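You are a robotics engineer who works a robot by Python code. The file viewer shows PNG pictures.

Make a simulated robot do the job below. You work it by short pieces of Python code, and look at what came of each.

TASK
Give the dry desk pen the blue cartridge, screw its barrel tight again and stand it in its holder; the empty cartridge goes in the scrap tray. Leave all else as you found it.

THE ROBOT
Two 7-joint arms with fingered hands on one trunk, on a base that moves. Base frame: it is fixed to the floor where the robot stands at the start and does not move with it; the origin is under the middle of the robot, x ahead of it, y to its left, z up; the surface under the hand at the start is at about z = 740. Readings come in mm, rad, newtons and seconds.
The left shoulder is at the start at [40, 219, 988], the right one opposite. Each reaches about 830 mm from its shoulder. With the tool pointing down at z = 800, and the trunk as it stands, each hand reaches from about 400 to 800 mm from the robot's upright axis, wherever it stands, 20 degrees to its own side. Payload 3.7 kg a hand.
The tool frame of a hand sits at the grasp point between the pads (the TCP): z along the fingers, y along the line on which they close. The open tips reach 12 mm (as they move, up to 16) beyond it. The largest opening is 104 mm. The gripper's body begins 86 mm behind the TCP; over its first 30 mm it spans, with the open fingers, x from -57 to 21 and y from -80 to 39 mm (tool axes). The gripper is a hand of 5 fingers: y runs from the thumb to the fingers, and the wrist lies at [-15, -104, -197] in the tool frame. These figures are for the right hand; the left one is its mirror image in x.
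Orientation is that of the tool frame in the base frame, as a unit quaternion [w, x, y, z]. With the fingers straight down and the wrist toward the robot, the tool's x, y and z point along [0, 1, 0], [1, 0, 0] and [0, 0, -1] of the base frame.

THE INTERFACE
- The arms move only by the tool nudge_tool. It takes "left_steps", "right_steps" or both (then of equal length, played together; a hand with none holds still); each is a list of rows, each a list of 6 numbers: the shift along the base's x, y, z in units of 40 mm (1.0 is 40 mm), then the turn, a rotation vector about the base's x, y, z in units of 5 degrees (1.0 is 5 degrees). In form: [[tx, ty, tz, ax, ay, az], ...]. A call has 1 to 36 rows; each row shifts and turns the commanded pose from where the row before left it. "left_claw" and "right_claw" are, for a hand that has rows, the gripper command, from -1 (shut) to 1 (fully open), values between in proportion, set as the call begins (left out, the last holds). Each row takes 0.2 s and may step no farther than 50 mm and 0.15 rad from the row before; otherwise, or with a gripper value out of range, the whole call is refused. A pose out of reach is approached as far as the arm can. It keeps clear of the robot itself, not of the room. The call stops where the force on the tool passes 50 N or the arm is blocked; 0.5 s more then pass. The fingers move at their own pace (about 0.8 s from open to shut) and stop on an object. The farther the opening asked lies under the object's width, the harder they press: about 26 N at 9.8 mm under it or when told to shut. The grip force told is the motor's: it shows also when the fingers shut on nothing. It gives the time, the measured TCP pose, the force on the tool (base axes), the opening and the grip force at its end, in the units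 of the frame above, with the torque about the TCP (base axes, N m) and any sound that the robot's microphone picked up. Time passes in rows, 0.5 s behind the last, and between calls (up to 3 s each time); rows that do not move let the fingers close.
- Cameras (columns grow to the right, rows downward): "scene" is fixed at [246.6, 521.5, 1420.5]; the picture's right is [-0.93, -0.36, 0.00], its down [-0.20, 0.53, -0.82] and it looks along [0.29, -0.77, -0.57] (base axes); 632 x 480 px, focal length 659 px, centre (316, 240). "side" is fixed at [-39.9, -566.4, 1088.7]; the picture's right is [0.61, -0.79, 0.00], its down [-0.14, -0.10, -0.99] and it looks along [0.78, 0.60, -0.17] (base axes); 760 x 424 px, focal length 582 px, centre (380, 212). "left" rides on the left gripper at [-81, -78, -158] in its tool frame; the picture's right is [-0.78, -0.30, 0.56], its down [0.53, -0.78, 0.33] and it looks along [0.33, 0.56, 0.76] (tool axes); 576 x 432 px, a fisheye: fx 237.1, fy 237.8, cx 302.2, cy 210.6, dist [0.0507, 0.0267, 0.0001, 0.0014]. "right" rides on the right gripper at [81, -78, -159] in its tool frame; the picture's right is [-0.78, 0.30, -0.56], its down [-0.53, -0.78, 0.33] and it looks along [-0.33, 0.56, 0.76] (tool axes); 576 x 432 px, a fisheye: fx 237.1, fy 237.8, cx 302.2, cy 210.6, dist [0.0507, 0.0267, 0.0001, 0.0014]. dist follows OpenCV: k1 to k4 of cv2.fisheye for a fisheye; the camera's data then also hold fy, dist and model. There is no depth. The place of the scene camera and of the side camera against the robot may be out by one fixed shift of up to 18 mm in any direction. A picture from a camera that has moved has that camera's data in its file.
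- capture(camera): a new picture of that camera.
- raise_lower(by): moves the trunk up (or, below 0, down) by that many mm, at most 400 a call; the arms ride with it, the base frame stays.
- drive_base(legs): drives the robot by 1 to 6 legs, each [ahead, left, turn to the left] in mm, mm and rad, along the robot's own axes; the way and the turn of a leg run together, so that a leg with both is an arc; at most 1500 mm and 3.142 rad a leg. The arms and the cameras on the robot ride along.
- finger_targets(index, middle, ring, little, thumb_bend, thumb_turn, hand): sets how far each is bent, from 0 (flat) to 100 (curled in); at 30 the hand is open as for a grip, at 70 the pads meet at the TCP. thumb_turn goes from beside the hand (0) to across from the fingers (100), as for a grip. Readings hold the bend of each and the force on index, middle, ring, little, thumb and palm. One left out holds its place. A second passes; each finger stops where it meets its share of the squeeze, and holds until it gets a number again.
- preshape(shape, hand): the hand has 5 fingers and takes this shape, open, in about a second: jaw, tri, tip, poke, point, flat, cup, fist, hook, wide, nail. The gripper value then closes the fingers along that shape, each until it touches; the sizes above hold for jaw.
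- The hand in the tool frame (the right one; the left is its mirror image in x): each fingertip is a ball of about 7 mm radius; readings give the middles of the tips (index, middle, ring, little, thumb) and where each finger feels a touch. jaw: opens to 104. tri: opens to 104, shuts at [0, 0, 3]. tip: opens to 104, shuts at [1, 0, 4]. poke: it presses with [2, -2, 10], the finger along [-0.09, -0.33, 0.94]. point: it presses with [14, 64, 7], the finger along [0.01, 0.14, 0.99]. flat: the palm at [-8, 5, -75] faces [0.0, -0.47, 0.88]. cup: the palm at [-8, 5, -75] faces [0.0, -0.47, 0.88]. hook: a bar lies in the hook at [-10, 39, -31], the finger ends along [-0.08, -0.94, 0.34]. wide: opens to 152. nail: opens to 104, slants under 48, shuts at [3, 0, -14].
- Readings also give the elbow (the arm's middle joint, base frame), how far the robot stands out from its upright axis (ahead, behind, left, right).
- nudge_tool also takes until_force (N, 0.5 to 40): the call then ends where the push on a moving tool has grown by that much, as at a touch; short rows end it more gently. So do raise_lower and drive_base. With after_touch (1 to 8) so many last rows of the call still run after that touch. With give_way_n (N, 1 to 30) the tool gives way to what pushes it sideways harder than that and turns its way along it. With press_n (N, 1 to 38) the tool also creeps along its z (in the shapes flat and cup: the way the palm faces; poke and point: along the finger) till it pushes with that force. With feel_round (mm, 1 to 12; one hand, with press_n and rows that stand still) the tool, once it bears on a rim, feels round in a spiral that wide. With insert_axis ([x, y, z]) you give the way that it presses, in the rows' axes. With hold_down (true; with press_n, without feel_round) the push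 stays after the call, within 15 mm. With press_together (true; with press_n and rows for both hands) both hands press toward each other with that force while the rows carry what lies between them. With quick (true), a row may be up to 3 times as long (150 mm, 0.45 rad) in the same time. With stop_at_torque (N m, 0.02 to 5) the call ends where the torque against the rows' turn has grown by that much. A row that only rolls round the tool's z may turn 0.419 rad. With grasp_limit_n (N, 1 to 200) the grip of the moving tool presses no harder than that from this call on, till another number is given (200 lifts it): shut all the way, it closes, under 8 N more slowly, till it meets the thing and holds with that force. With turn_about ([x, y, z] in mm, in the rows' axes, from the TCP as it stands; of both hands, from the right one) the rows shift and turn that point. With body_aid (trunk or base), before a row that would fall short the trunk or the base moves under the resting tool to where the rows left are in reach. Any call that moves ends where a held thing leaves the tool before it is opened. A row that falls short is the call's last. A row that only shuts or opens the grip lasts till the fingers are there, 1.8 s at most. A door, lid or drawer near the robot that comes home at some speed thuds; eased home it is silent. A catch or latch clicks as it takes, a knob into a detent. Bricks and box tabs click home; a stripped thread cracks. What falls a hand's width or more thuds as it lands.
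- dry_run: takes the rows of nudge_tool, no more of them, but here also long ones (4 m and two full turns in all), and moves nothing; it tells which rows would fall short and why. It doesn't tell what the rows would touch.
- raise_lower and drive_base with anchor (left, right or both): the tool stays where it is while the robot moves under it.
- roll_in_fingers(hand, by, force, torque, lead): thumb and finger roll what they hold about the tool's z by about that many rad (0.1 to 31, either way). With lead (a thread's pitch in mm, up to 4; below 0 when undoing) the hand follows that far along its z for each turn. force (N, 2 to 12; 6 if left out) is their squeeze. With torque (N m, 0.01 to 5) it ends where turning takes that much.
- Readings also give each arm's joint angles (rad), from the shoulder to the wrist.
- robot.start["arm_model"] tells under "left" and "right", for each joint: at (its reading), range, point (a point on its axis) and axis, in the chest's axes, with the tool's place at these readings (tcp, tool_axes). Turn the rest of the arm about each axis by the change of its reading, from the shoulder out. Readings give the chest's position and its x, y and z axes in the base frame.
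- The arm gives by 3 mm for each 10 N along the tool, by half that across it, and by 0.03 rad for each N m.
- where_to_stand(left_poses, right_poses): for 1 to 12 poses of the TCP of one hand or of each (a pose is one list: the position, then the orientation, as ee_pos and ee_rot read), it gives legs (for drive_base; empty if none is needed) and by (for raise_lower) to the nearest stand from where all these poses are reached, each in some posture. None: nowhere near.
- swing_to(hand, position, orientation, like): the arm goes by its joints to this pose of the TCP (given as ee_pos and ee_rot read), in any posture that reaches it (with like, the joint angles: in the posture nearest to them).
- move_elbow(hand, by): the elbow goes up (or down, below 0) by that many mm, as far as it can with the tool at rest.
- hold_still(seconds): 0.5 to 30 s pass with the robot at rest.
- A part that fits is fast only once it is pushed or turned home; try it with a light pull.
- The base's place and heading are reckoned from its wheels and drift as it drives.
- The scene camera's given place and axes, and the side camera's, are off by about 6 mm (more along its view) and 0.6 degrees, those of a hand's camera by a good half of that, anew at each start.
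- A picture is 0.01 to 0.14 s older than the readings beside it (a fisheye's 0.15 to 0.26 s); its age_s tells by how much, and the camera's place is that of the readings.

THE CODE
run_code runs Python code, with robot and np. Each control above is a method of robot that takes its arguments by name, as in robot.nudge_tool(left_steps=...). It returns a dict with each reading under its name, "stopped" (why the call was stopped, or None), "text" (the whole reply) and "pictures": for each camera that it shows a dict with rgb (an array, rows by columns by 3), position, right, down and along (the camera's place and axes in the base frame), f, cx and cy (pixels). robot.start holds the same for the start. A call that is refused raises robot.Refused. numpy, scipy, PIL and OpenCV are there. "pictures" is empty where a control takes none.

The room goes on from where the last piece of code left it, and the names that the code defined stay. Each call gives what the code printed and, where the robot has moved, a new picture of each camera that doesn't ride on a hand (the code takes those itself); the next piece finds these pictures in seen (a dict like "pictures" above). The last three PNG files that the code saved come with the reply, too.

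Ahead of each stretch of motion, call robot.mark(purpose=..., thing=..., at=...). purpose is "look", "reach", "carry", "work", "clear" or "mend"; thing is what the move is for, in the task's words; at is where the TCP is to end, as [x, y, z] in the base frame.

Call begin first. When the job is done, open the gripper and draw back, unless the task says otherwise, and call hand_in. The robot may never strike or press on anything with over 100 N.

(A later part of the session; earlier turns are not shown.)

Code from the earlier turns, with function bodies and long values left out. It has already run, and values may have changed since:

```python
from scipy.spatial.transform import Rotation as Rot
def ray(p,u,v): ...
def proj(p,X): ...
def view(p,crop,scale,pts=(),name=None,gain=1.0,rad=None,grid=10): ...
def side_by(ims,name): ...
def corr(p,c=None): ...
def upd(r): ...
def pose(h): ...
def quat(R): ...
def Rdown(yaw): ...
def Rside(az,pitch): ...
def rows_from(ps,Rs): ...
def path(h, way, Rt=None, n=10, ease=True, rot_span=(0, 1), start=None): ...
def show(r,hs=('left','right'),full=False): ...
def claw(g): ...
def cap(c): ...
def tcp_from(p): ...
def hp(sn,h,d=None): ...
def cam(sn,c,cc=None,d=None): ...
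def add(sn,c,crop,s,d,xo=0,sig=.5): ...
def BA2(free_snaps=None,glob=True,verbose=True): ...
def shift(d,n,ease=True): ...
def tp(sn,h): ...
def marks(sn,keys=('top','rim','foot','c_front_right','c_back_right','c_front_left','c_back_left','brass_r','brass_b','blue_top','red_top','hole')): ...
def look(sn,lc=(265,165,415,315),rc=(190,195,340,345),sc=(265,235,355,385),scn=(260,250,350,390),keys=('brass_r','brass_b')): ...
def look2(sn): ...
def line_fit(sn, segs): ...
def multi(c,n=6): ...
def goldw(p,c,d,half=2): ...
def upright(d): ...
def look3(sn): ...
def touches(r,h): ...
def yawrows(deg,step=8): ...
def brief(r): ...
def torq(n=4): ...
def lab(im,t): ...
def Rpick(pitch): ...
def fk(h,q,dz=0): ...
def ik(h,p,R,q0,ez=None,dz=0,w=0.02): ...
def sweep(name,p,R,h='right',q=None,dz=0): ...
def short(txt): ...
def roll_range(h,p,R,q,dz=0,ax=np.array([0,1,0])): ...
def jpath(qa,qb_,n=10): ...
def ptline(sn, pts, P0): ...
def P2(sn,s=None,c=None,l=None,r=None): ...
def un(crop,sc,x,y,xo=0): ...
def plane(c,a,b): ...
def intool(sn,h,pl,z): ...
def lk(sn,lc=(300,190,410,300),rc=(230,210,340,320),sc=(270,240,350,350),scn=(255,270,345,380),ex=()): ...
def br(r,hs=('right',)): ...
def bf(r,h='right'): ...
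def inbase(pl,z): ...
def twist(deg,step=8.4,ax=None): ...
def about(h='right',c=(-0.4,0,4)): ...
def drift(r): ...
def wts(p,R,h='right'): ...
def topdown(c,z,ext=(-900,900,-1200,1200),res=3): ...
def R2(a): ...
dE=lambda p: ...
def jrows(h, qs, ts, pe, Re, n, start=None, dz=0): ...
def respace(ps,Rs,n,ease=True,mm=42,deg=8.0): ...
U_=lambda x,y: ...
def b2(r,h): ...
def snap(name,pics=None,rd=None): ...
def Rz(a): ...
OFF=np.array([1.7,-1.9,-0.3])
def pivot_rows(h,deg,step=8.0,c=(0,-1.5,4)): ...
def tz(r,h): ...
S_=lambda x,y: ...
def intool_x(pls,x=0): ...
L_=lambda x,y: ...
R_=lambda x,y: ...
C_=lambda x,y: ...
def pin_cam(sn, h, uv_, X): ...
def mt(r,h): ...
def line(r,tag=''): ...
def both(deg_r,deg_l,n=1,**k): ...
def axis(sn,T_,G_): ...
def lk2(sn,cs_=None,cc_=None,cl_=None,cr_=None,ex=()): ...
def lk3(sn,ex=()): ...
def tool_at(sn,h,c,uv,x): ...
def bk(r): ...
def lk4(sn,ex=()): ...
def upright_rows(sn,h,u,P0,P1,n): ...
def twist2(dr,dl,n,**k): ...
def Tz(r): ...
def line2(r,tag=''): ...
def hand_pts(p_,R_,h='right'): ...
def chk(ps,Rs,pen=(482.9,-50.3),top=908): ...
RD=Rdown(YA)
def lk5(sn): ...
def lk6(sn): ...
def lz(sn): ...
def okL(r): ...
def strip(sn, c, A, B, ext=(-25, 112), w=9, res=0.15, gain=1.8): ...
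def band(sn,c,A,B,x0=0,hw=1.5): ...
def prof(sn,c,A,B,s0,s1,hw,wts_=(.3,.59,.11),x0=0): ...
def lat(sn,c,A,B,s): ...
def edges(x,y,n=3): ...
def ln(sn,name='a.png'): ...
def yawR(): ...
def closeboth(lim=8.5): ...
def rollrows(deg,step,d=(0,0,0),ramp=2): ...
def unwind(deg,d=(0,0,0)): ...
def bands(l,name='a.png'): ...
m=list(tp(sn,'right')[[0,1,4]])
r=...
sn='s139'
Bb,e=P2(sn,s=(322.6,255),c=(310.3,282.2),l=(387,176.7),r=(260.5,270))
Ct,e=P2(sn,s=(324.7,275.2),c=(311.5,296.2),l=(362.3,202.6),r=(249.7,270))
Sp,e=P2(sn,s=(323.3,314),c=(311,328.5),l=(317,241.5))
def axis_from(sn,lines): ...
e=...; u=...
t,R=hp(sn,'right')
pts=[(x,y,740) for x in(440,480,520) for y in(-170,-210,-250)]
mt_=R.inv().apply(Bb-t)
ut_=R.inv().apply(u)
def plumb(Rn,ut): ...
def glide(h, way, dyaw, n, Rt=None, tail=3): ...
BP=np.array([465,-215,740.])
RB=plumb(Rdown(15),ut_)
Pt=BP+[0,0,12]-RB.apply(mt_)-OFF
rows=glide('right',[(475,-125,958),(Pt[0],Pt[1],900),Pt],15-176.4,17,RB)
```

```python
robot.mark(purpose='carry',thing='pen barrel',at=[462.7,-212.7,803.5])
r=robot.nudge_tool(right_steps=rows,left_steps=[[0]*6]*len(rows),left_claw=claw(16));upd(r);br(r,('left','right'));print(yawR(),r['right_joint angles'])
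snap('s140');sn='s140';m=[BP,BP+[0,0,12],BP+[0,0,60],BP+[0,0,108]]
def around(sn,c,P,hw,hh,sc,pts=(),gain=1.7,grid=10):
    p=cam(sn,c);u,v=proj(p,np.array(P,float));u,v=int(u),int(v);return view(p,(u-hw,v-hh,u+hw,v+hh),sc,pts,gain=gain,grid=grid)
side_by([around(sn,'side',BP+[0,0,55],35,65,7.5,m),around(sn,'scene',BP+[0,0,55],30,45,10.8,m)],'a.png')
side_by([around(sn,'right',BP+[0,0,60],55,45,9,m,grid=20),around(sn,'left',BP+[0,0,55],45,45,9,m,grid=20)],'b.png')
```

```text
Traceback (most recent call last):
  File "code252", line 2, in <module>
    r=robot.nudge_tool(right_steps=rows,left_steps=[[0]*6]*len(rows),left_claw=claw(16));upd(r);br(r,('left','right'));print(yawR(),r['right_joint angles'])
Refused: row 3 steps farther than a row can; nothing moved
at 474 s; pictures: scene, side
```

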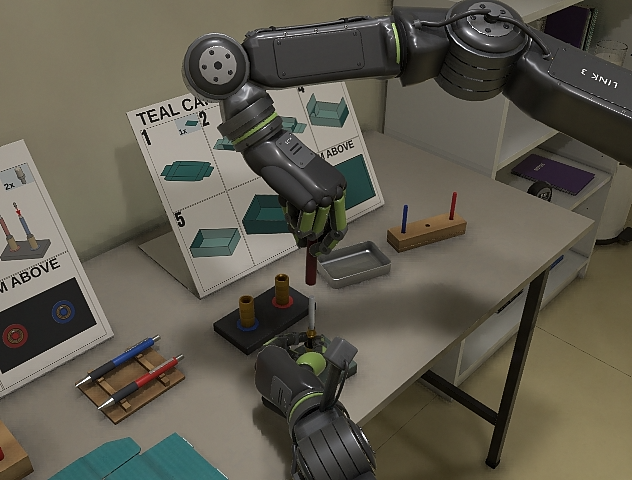

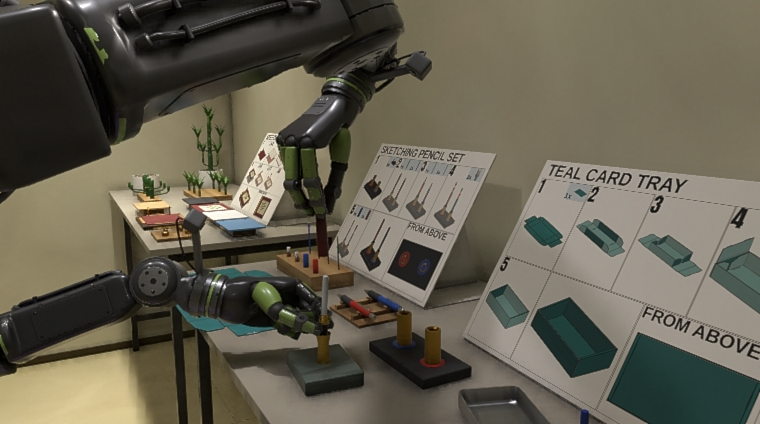

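```python
def go(h,way,Rt,dyaw=None,mm=30,deg=8.3,nmin=4):
    # path with rounded corners; the turn (the long way if dyaw says so) is spread over it
    p0,Ra=pose(h);N=200
    rw=np.array(path(h,way,None,N,ease=False));ps=p0+np.r_[np.zeros((1,3)),np.cumsum(rw[:,:3]*40,0)]
    if dyaw is None: rv=(Rt*Ra.inv()).as_rotvec();Rs=[Rot.from_rotvec(rv*x)*Ra for x in np.linspace(0,1,N+1)]
    else:
        rv=(Rt*(Rz(dyaw)*Ra).inv()).as_rotvec();Rs=[Rot.from_rotvec(rv*x)*Rz(dyaw*x)*Ra for x in np.linspace(0,1,N+1)]
    for n in range(nmin,37):
        rows,P_,RR=respace(ps,Rs,n);a=np.array(rows)
        if np.linalg.norm(a[:,:3],axis=1).max()*40<=mm and np.linalg.norm(a[:,3:],axis=1).max()*5<=deg: return rows
    raise Exception('too long')
rows=go('right',[(475,-125,958),(Pt[0],Pt[1],900),Pt],RB,15-176.4);print(len(rows))
robot.mark(purpose='carry',thing='pen barrel',at=[462.7,-212.7,803.5])
r=robot.nudge_tool(right_steps=rows,left_steps=[[0]*6]*len(rows),left_claw=claw(16));upd(r);br(r,('left','right'));print(yawR(),r['right_joint angles'])
snap('s140');sn='s140';m=[BP,BP+[0,0,12],BP+[0,0,60],BP+[0,0,108]]
def around(sn,c,P,hw,hh,sc,pts=(),gain=1.7,grid=10):
    p=cam(sn,c);u,v=proj(p,np.array(P,float));u,v=int(u),int(v);return view(p,(u-hw,v-hh,u+hw,v+hh),sc,pts,gain=gain,grid=grid)
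side_by([around(sn,'side',BP+[0,0,55],35,65,7.5,m),around(sn,'scene',BP+[0,0,55],30,45,10.8,m)],'a.png')
side_by([around(sn,'right',BP+[0,0,60],55,45,9,m,grid=20),around(sn,'left',BP+[0,0,55],45,45,9,m,grid=20)],'b.png')
```

```text
23
t 479.5 
   l [480.2, -76.3, 806.0] F [0.1, -0.1, 0.3] T [0.03, 0.0, 0.01] ff [0.0, 0.0, 0.1] tips [[0.2, 14.6, 3.2], [8.6, -3.7, -47.5], [0.2, -15.8, 2.5]] tch []
   r [461.3, -212.6, 814.6] F [0.0, -0.3, 0.3] T [-0.05, 0.0, -0.01] ff [4.5, 3.6, 6.9] tips [[8.4, 7.9, 4.1], [-8.9, 9.6, 4.1], [-0.3, -11.1, 2.5]] tch [[4.7, 3.4, 4.1], [-6.1, 4.8, 3.8], [0.4, -6.6, 2.8]]
15.142147491507421 [1.796, 1.059, -2.068, 2.149, 0.836, -0.873, 1.133]
at 480 s; pictures: scene, side, a.png, b.png
```

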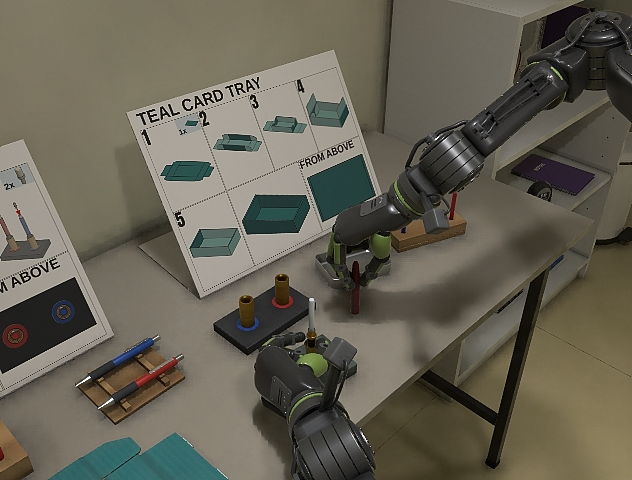

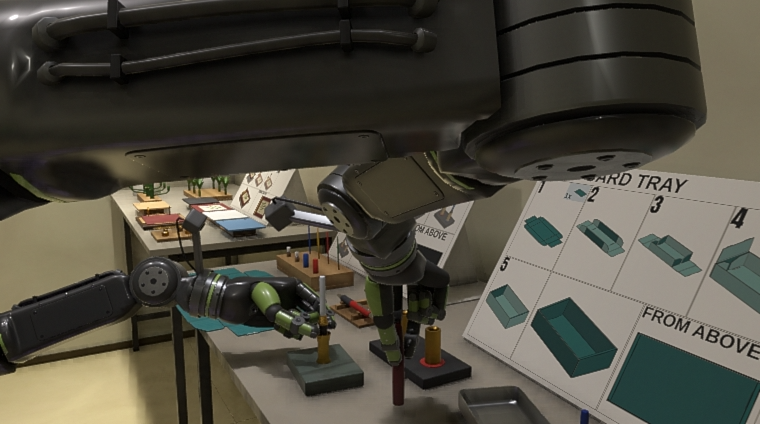

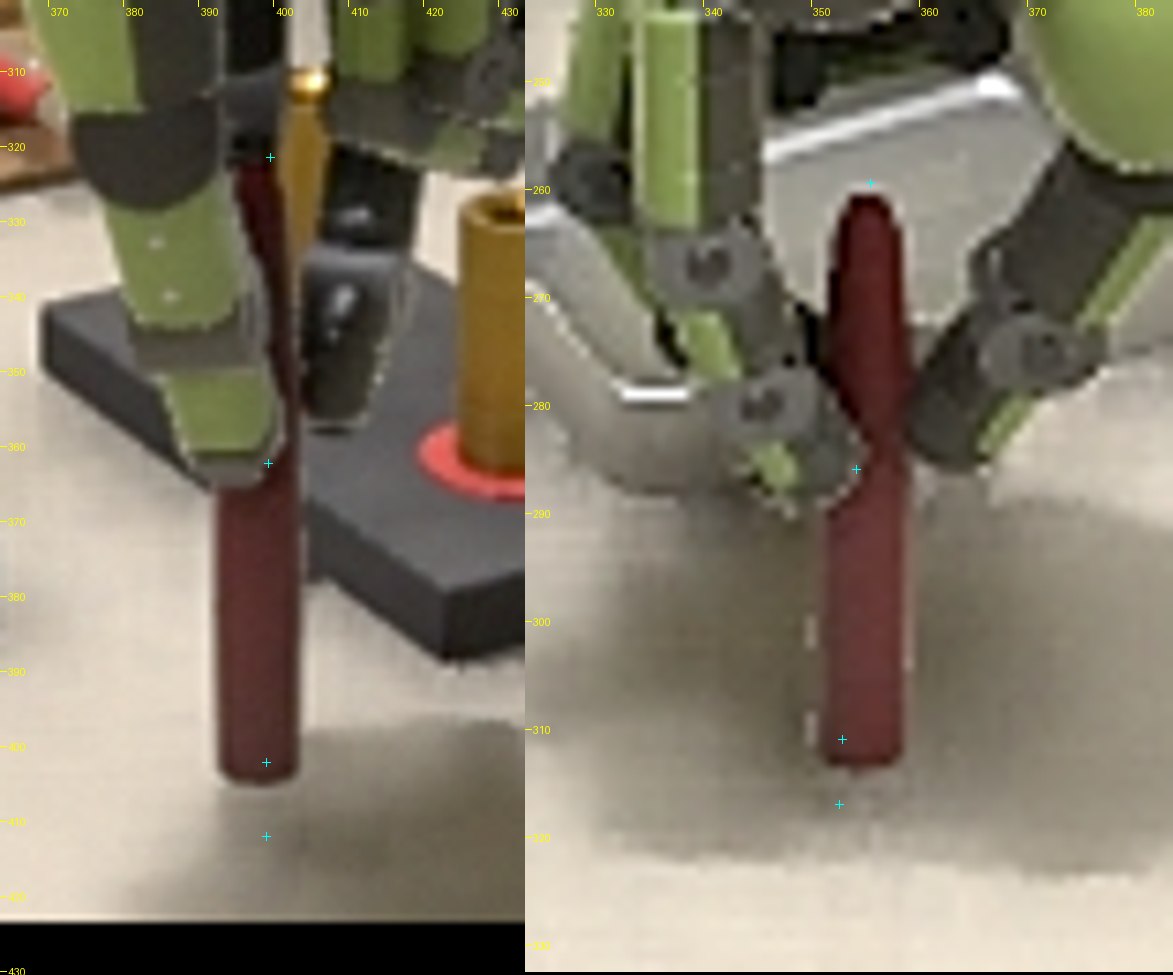

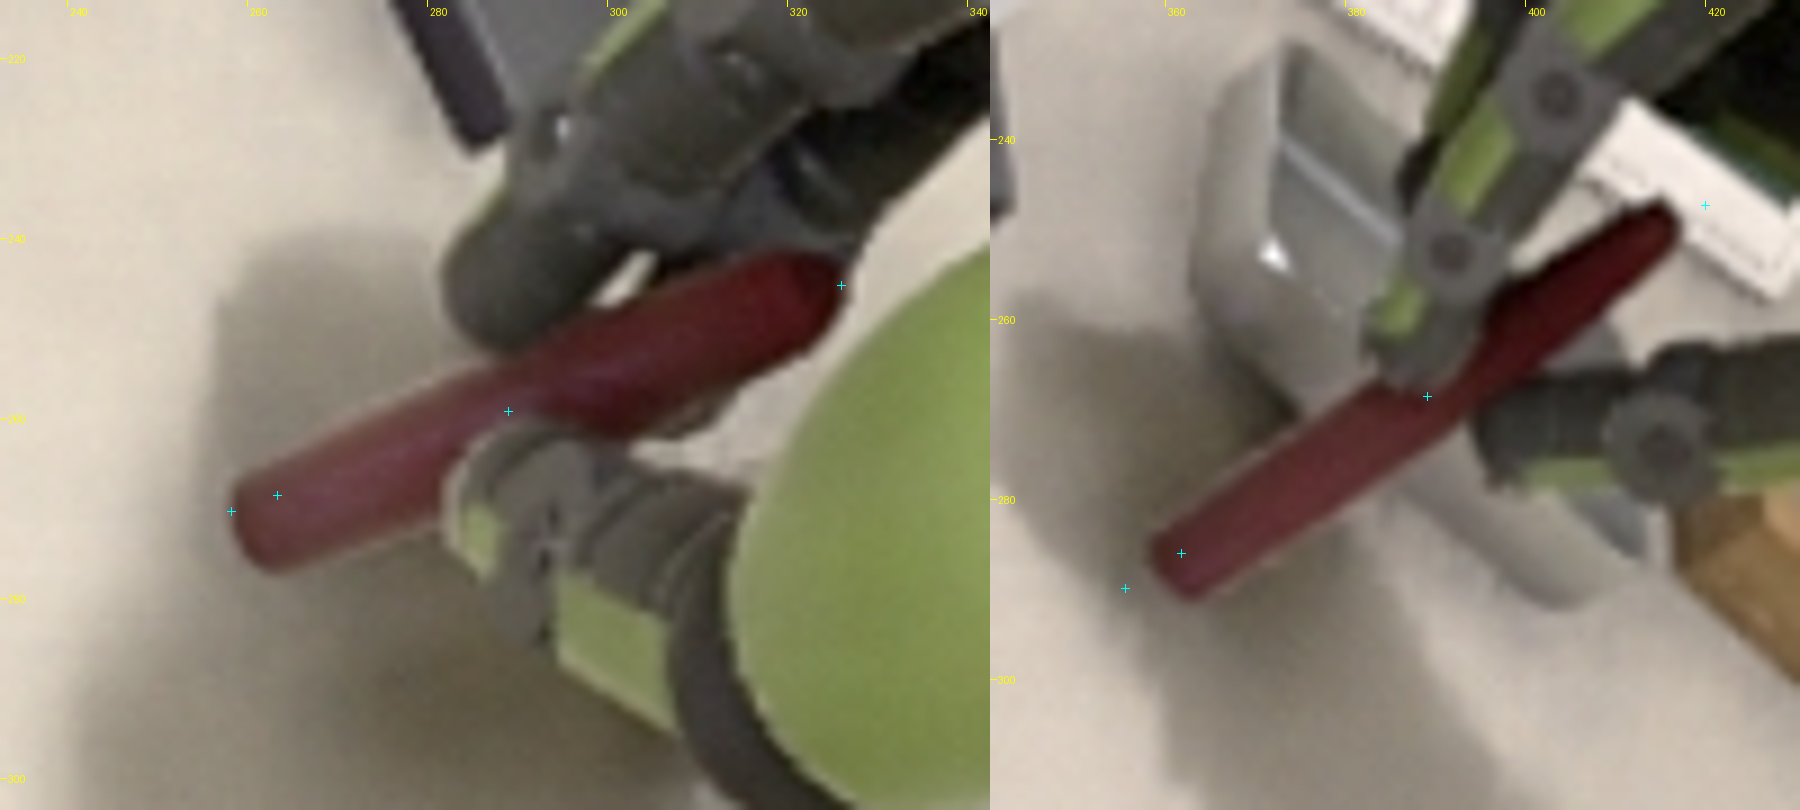

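```python
Bb,e=P2(sn,s=(398,403),c=(354.6,311.5),l=(360.5,287.7),r=(262,271.2));print(Bb,e)
Bt,e=P2(sn,s=(397.7,322.8),c=(355,262),l=(415.7,248.2),r=(323,246));print(Bt,e)
u=(Bt-Bb)/np.linalg.norm(Bt-Bb);print(u.round(3),np.linalg.norm(Bt-Bb))
u2,e=axis_from(sn,[('side',(398,403),(397.7,322.8)),('scene',(354.6,311.5),(355,262)),('left',(360.5,287.7),(415.7,248.2)),('right',(262,271.2),(323,246))]);print(u2.round(3),e.round(3))
t,R=hp(sn,'right');print(R.inv().apply(Bb-t).round(1),R.inv().apply(u).round(3))
um=(u+u2)/np.linalg.norm(u+u2);ax=np.cross(um,[0,0,1]);rv=np.degrees(ax)
rows=[[0,0,-3/40]+list(map(float,rv/5*w)) for w in(.5,.5)]+[[0,0,-2/40,0,0,0]]*2+[[0,0,-1.2/40,0,0,0]]*5
r=robot.nudge_tool(right_steps=rows,until_force=1.5);upd(r);br(r,('right',))
snap('s141');sn='s141'
side_by([around(sn,'side',BP+[0,0,55],35,65,7.5,m),around(sn,'scene',BP+[0,0,55],30,45,10.8,m)],'a.png')
side_by([around(sn,'right',BP+[0,0,60],55,45,9,m,grid=20),around(sn,'left',BP+[0,0,55],45,45,9,m,grid=20)],'b.png')
```

```text
[ 463.  -215.1  750.8] [1.0, 0.8, 1.8, 1.1]
[ 465.4 -213.2  844.9] [1.2, 0.4, 1.7, 1.6]
[0.025 0.02  0.999] 94.14977429606512
[0.025 0.022 0.999] [ 0.005  0.003  0.003 -0.006]
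[ 0.9 -2.9 63.4] [-0.01   0.072 -0.997]
t 481.5 stopped in row 8 (right hand): the force on the tool changed by as much as was asked; the commanded pose now lies on the row's line, as far along as the tool got
   r [462.6, -213.4, 801.3] F [0.0, 0.3, 0.8] T [0.01, 0.03, -0.02] ff [4.7, 3.9, 7.3] tips [[8.4, 7.9, 4.1], [-8.9, 9.6, 4.1], [-0.3, -11.1, 2.5]] tch [[4.3, 3.8, 4.0], [-5.7, 5.0, 2.9], [-0.3, -6.3, 2.6]]
at 482 s; pictures: scene, side, a.png, b.png
```

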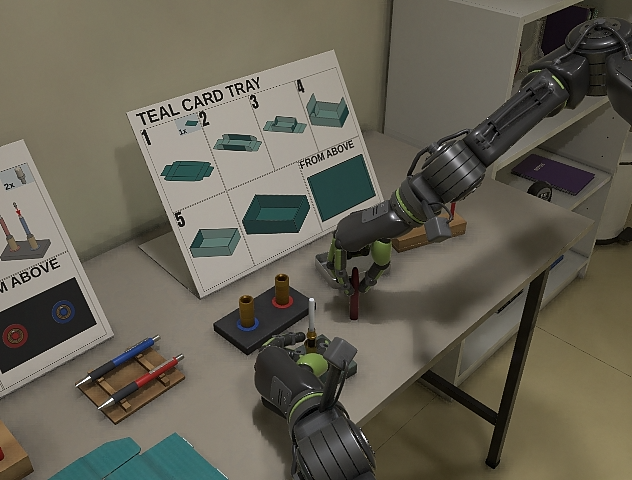

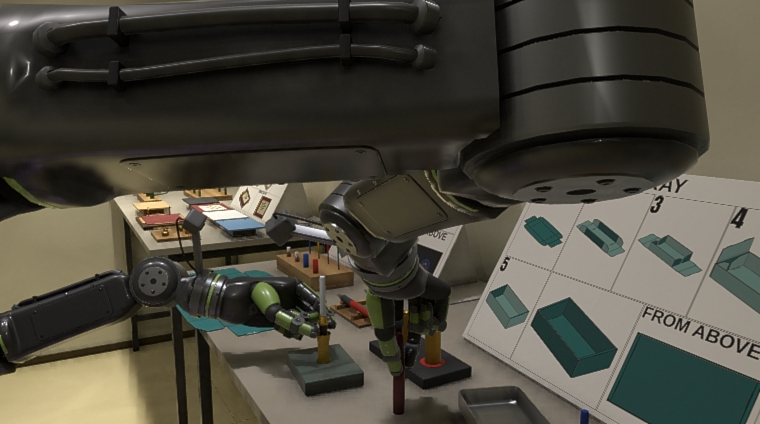

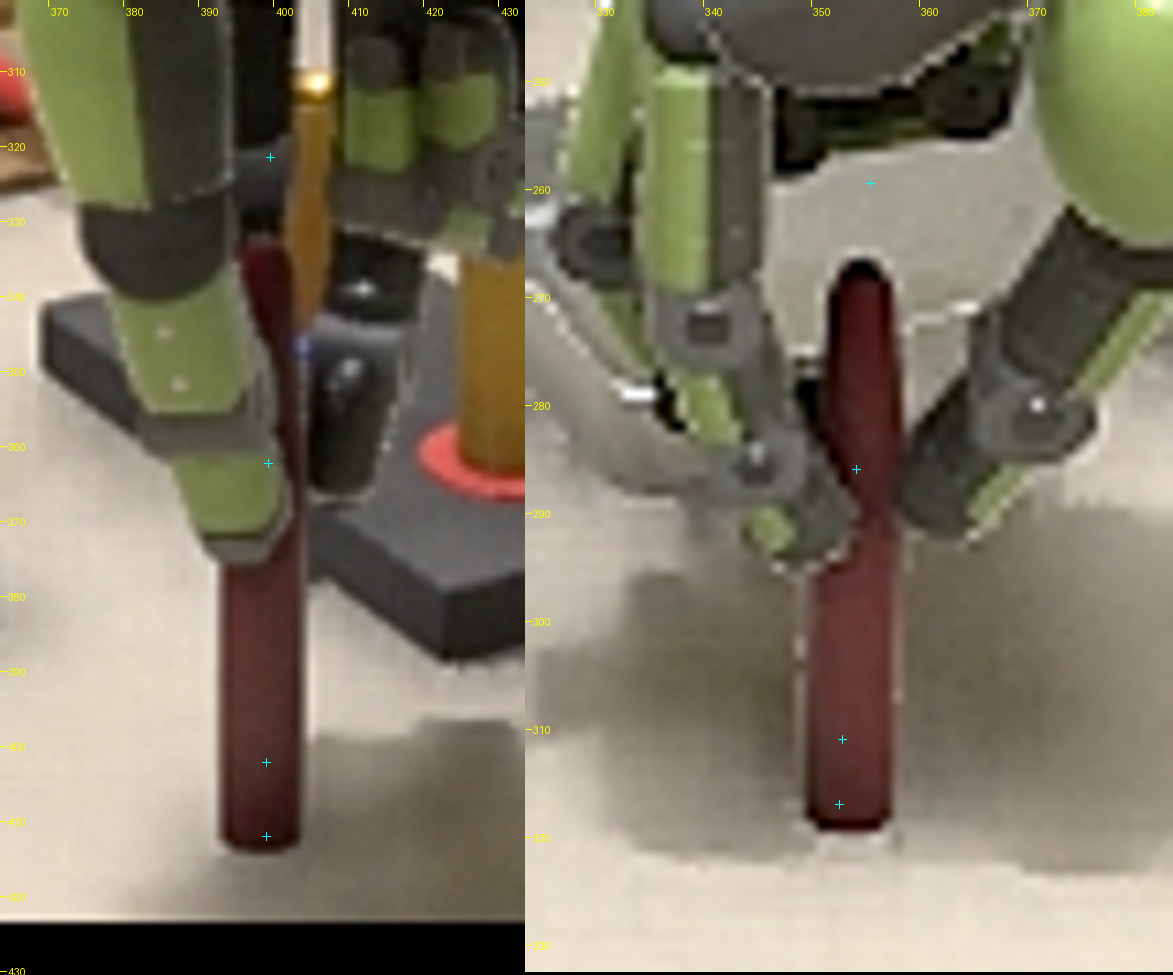

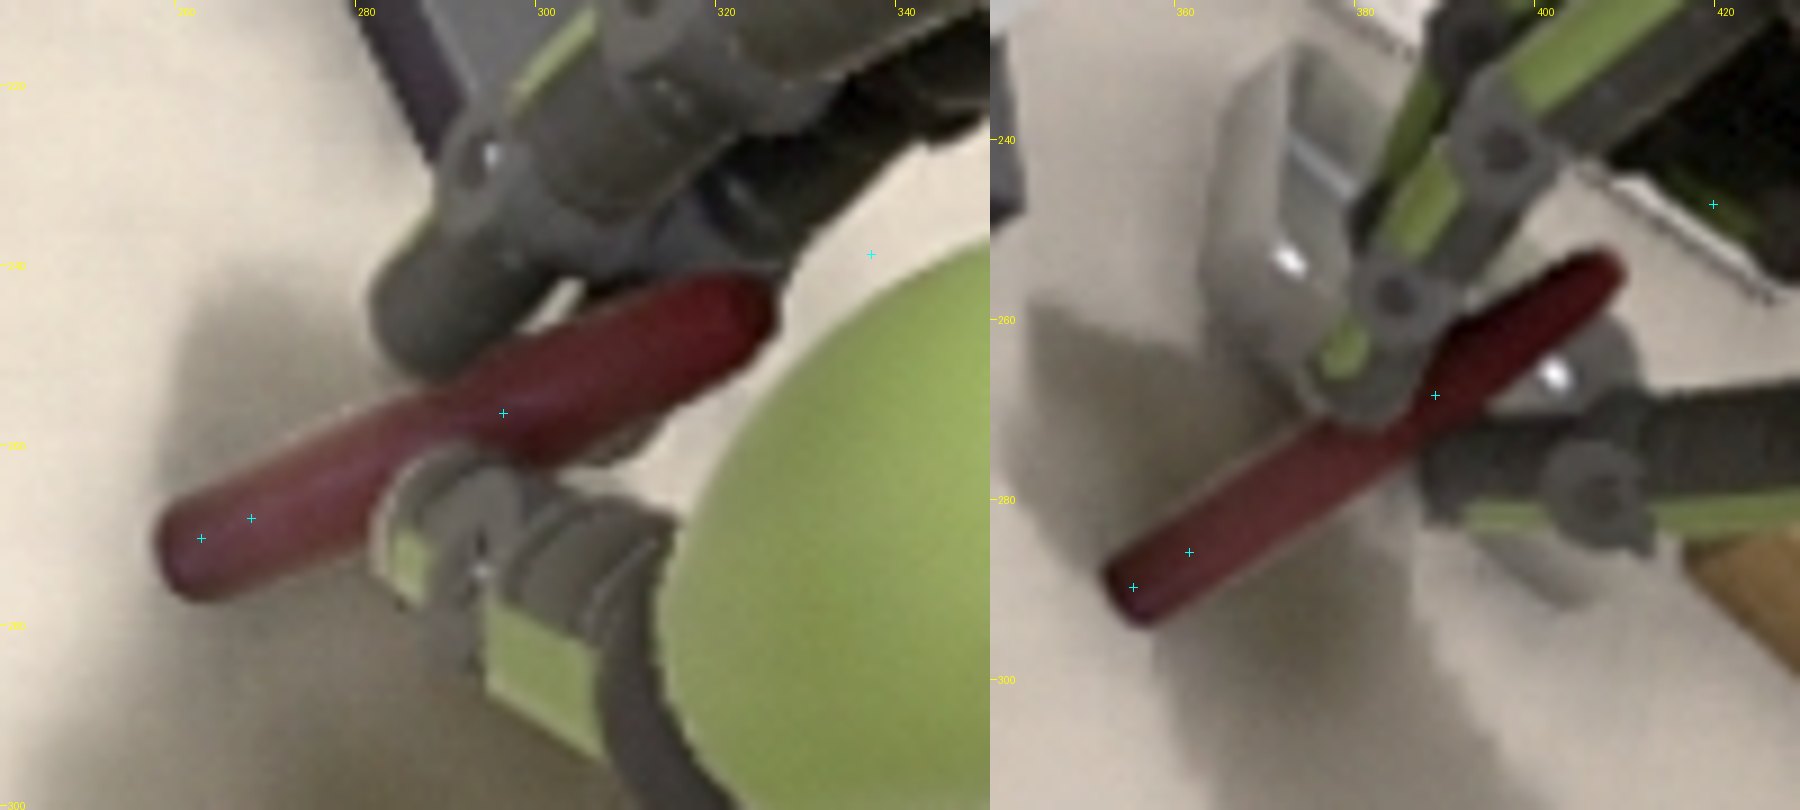

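```python
robot.mark(purpose='clear',thing='pen barrel',at=[462.6,-213.4,860])
r=robot.nudge_tool(right_steps=[[0]*6],right_claw=-1,grasp_limit_n=2.5);upd(r);br(r,('right',))
r=robot.nudge_tool(right_steps=[[0]*6],right_claw=claw(30));upd(r);br(r,('right',))
snap('s142');sn='s142'
side_by([around(sn,'side',BP+[0,0,55],35,65,7.5,m),around(sn,'scene',BP+[0,0,55],30,45,10.8,m)],'a.png')
side_by([view(cam(sn,'side'),(300,265,345,345),11,[],gain=1.6,grid=10),view(cam(sn,'scene'),(290,285,335,360),11.7,[],gain=1.6,grid=10),view(cam(sn,'left'),(280,185,380,280),9,[],gain=1.7,grid=20)],'b.png')
```

```text
t 482.2 
   r [462.6, -213.4, 801.3] F [-0.4, -0.07, 1.21] T [-0.04, 0.0, 0.04] ff [2.5, 2.2, 3.8] tips [[9.3, 7.7, 3.2], [-9.2, 8.5, 4.0], [-1.3, -11.3, 3.2]] tch [[4.7, 3.5, 3.4], [-5.8, 3.8, 4.1], [-0.3, -5.2, 2.9]]
t 483.7 
   r [463.7, -212.9, 801.7] F [0.08, 0.12, 0.61] T [0.01, 0.01, 0.05] ff [0.0, 0.1, 0.0] tips [[8.8, 22.0, 3.7], [-9.8, 21.8, 4.3], [0.3, -22.6, 2.7]] tch []
at 484 s; pictures: scene, side, a.png, b.png
```

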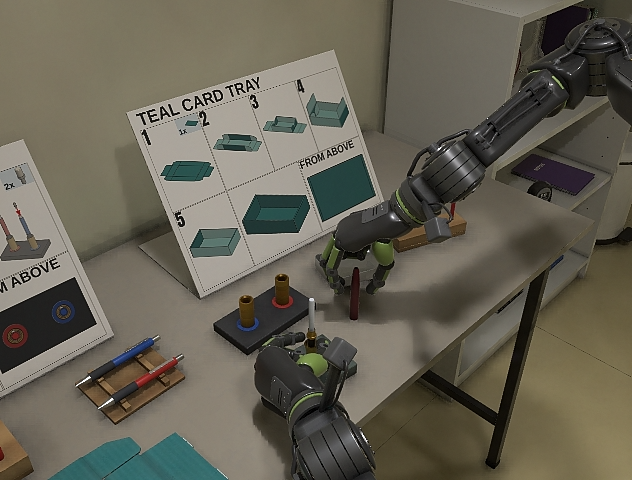

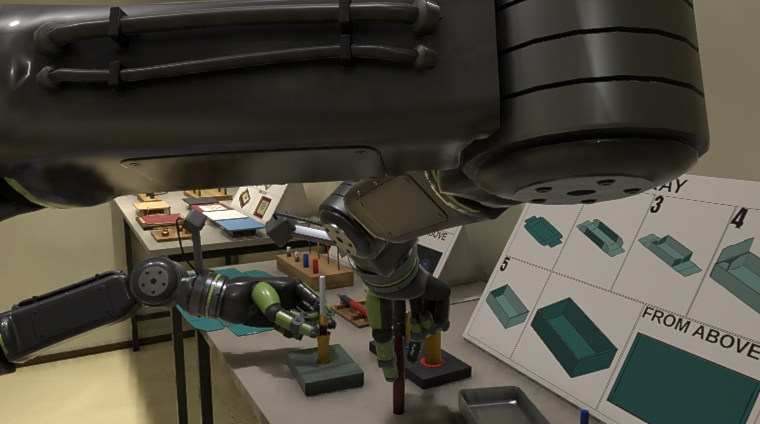

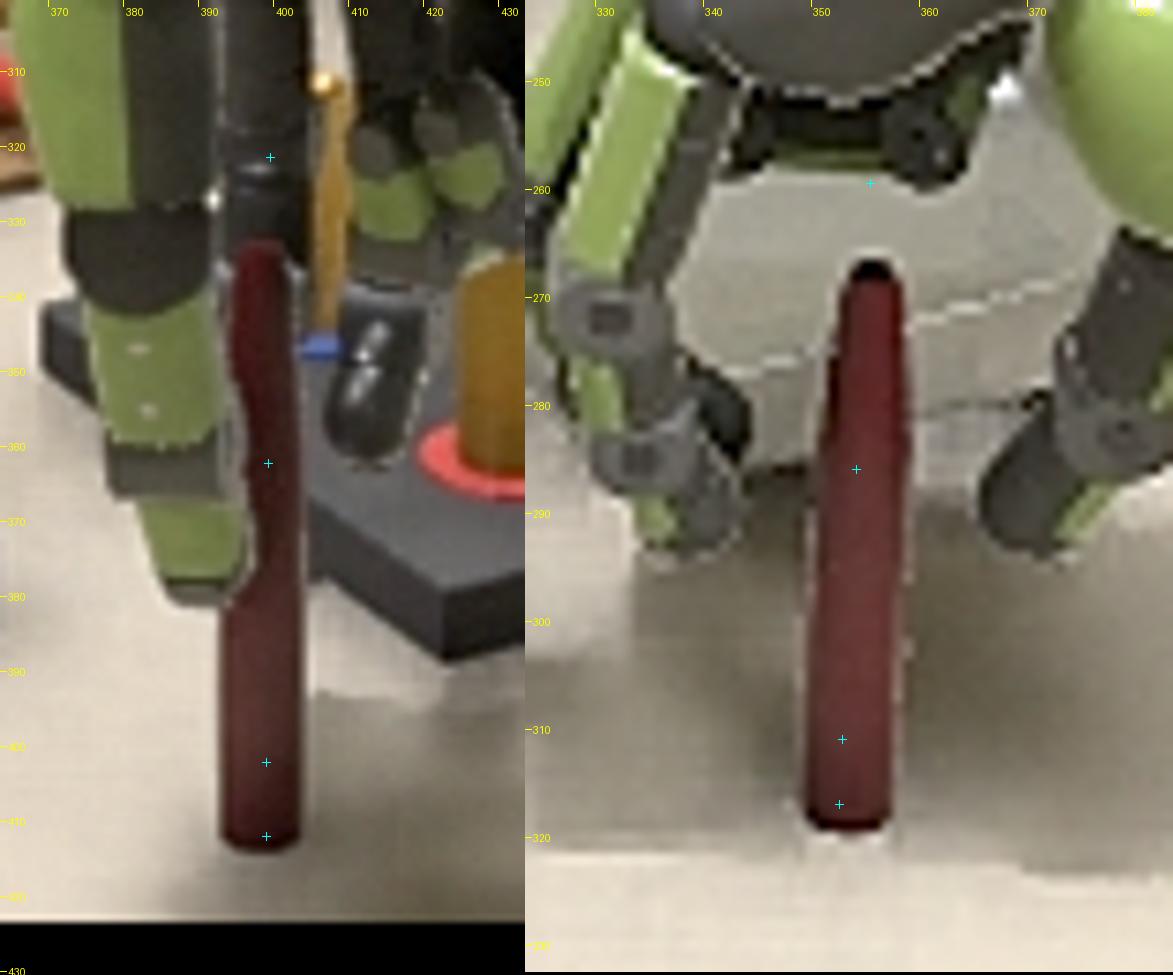

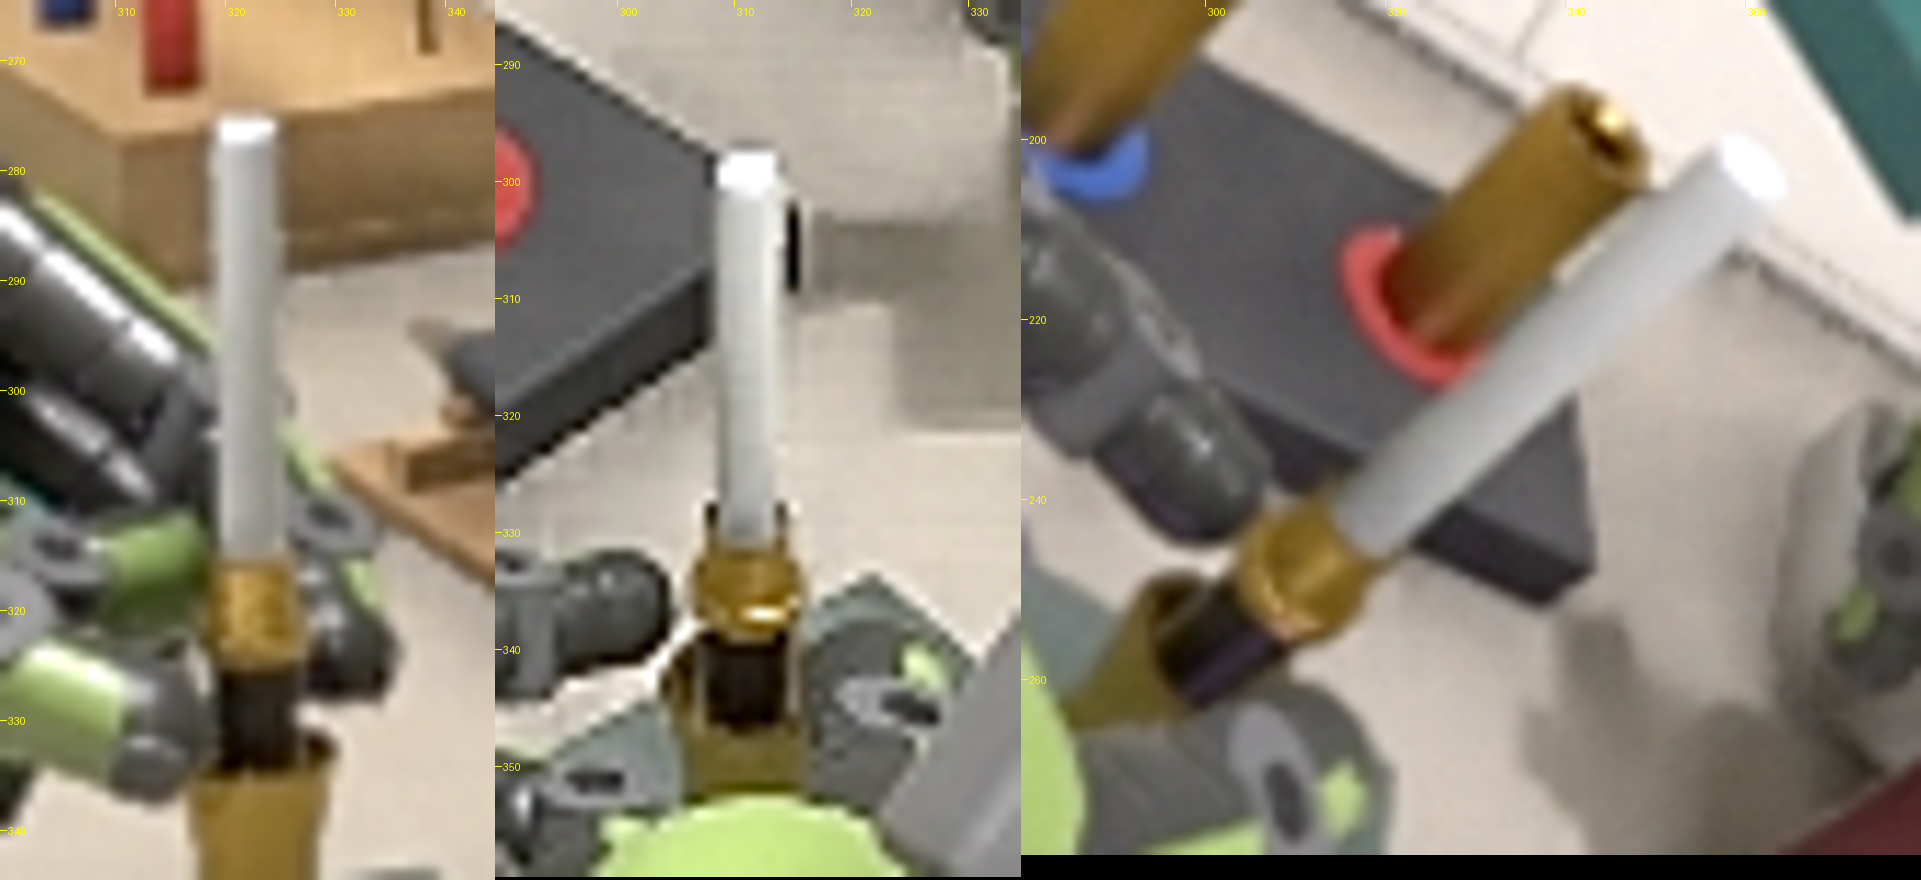

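```python
Bb,e=P2(sn,s=(398.3,412.3),c=(353.3,317));print(Bb,e)
Bt,e=P2(sn,s=(398.3,333),c=(355.5,267.6));print(Bt,e)
BARREL=Bt.copy();BARREL_READ=pose('right')
Ct,e=P2(sn,s=(321.8,276),c=(311,299.2),l=(360.5,203));print('cart top',Ct,e)
Sp,e=P2(sn,s=(322.7,314.8),c=(311,329.3),l=(317,242.7));print('spigot top',Sp,e)
MOUTH=np.array([481.9,-82.7,798.5])
tgt=np.array([Ct[0],Ct[1],Ct[2]-18+3.4])-RD.apply([0,-0.3,0])-OFF;print(tgt)
p,R=pose('right')
rows=path('right',[p+[0,0,62],(tgt[0]-4,tgt[1]-30,903),(tgt[0],tgt[1],903),tgt+[0,0,26],tgt],RD,18,rot_span=(0.22,0.65))
L=[[0]*6]*12+shift((-0.6,-2.6,0.5),2,False)+[[0]*6]*4
ps=p+np.cumsum(np.array(rows)[:,:3]*40,0);print(ps.round(0).tolist())
```

```text
[ 463.9 -215.   740.3] [0.1, 0.1]
[ 464.1 -214.   834.6] [0.0, 0.0]
cart top [482.  -82.7 872.7] [0.6, 0.4, 0.9]
spigot top [482.  -82.9 821.9] [0.5, 0.5, 0.9]
[480.58977775 -80.72235429 858.4       ]
[[464.0, -213.0, 808.0], [464.0, -213.0, 817.0], [464.0, -213.0, 828.0], [464.0, -212.0, 840.0], [464.0, -207.0, 853.0], [466.0, -197.0, 864.0], [467.0, -184.0, 873.0], [469.0, -169.0, 880.0], [471.0, -154.0, 886.0], [473.0, -138.0, 892.0], [475.0, -123.0, 897.0], [477.0, -107.0, 901.0], [479.0, -93.0, 903.0], [481.0, -81.0, 897.0], [481.0, -81.0, 884.0], [481.0, -81.0, 874.0], [481.0, -81.0, 865.0], [481.0, -81.0, 858.0]]
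at 484 s; pictures: none, as the robot has not moved
```

```python
rows=path('right',[p+[0,0,76],(tgt[0]-3,tgt[1]-30,903),(tgt[0],tgt[1],903),tgt+[0,0,26],tgt],RD,18,rot_span=(0.25,0.65))
robot.mark(purpose='reach',thing='empty cartridge',at=[float(x) for x in tgt.round(1)])
r=robot.nudge_tool(right_steps=rows,left_steps=L);upd(r);br(r,('left','right'));print(r['right_joint angles'])
def lk7(sn,ex=()):
    snap(sn);m=list(tp(sn,'left')[[0,4]])+list(tp(sn,'right')[[0,1,4]])+list(ex)
    side_by([view(cam(sn,'left'),(280,165,400,280),8,m,gain=1.8,grid=20),view(cam(sn,'scene'),(285,275,340,360),10.8,m,gain=1.7,grid=10)],'b.png')
    side_by([view(cam(sn,'side'),(295,250,350,345),9.7,m,gain=1.8,grid=10),view(cam(sn,'right'),(240,215,335,300),10.8,m,gain=1.7,grid=20)],'c.png')
lk7('s143')
```

```text
t 487.7 
   l [480.6, -78.3, 807.3] F [0.7, 0.8, -0.5] T [-0.01, -0.04, -0.02] ff [0.0, 0.0, 0.0] tips [[0.2, 14.6, 3.2], [8.6, -3.7, -47.5], [0.2, -15.8, 2.5]] tch []
   r [479.3, -79.0, 860.9] F [0.7, 0.4, 0.2] T [-0.01, 0.03, 0.0] ff [0.0, 0.0, 0.1] tips [[8.8, 22.0, 3.7], [-9.8, 21.8, 4.3], [0.3, -22.6, 2.7]] tch []
[1.847, 0.63, -1.944, 2.028, 1.021, -1.051, 1.34]
at 488 s; pictures: scene, side, b.png, c.png
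```

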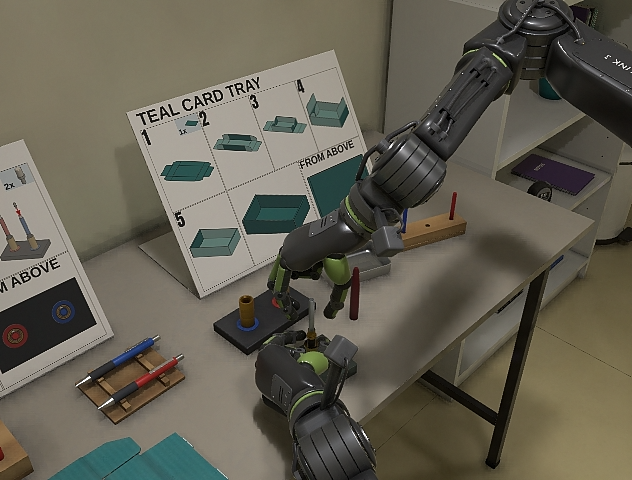

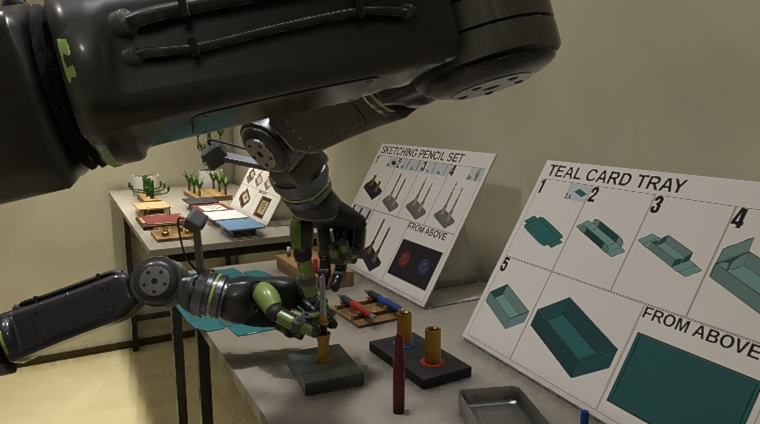

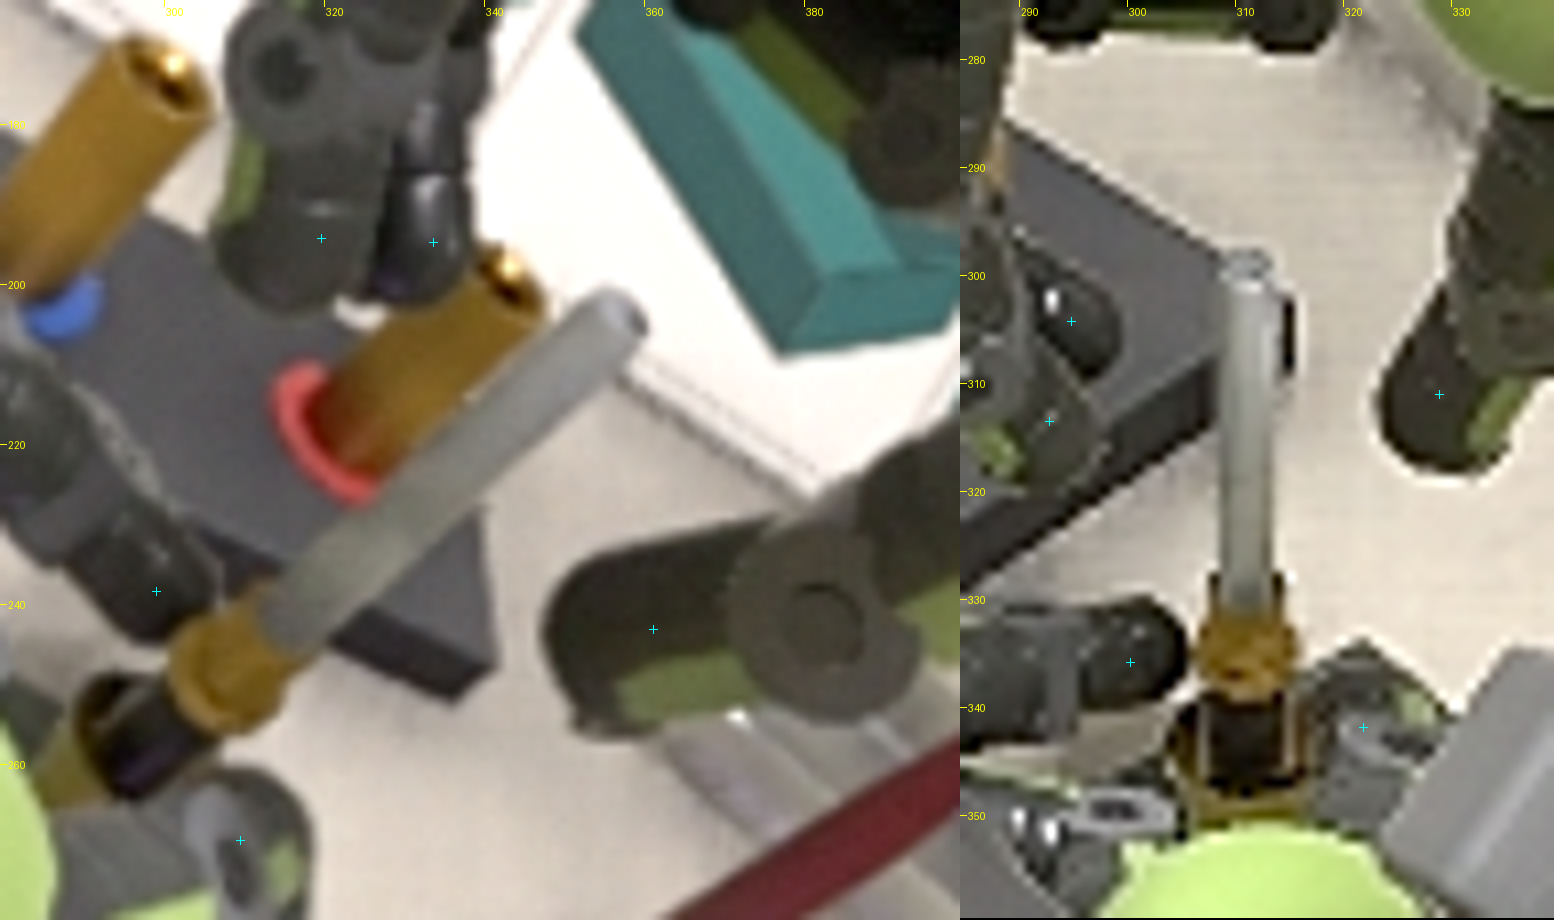

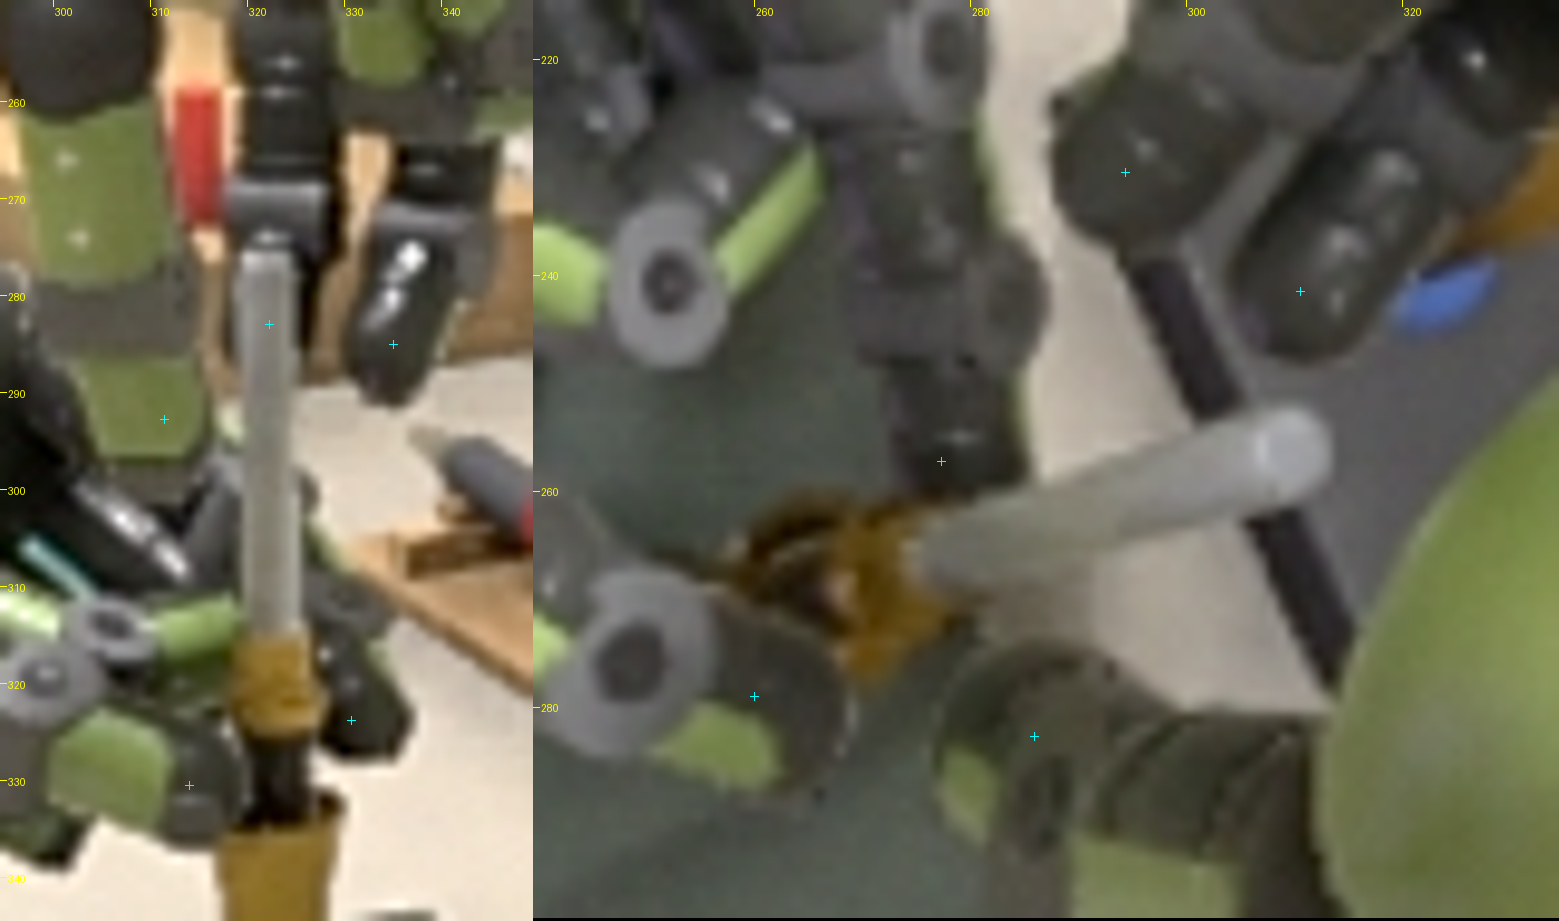

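```python
sn='s143'
t,R=hp(sn,'right');o,d=ray(cam(sn,'right'),309.3,256.3);o=R.inv().apply(o-t);d=R.inv().apply(d)
print([(o+d*(z-o[2])/d[2]).round(1) for z in(-11,-12,-13,-14)])
r=robot.nudge_tool(right_steps=shift((1.2,-2.6,-2),1),right_claw=claw(18));upd(r);br(r,('right',))
lk7('s144')
```

```text
[array([ -4.4,   0.6, -11. ]), array([ -3.8,   0.1, -12. ]), array([ -3.2,  -0.4, -13. ]), array([ -2.7,  -0.9, -14. ])]
t 488.5 
   r [480.6, -82.8, 856.0] F [0.7, -0.2, 0.0] T [-0.02, 0.0, 0.01] ff [0.1, 0.1, 0.0] tips [[8.1, 15.6, 4.3], [-8.6, 16.1, 3.6], [-0.6, -17.4, 3.2]] tch []
at 489 s; pictures: scene, side, b.png, c.png
```

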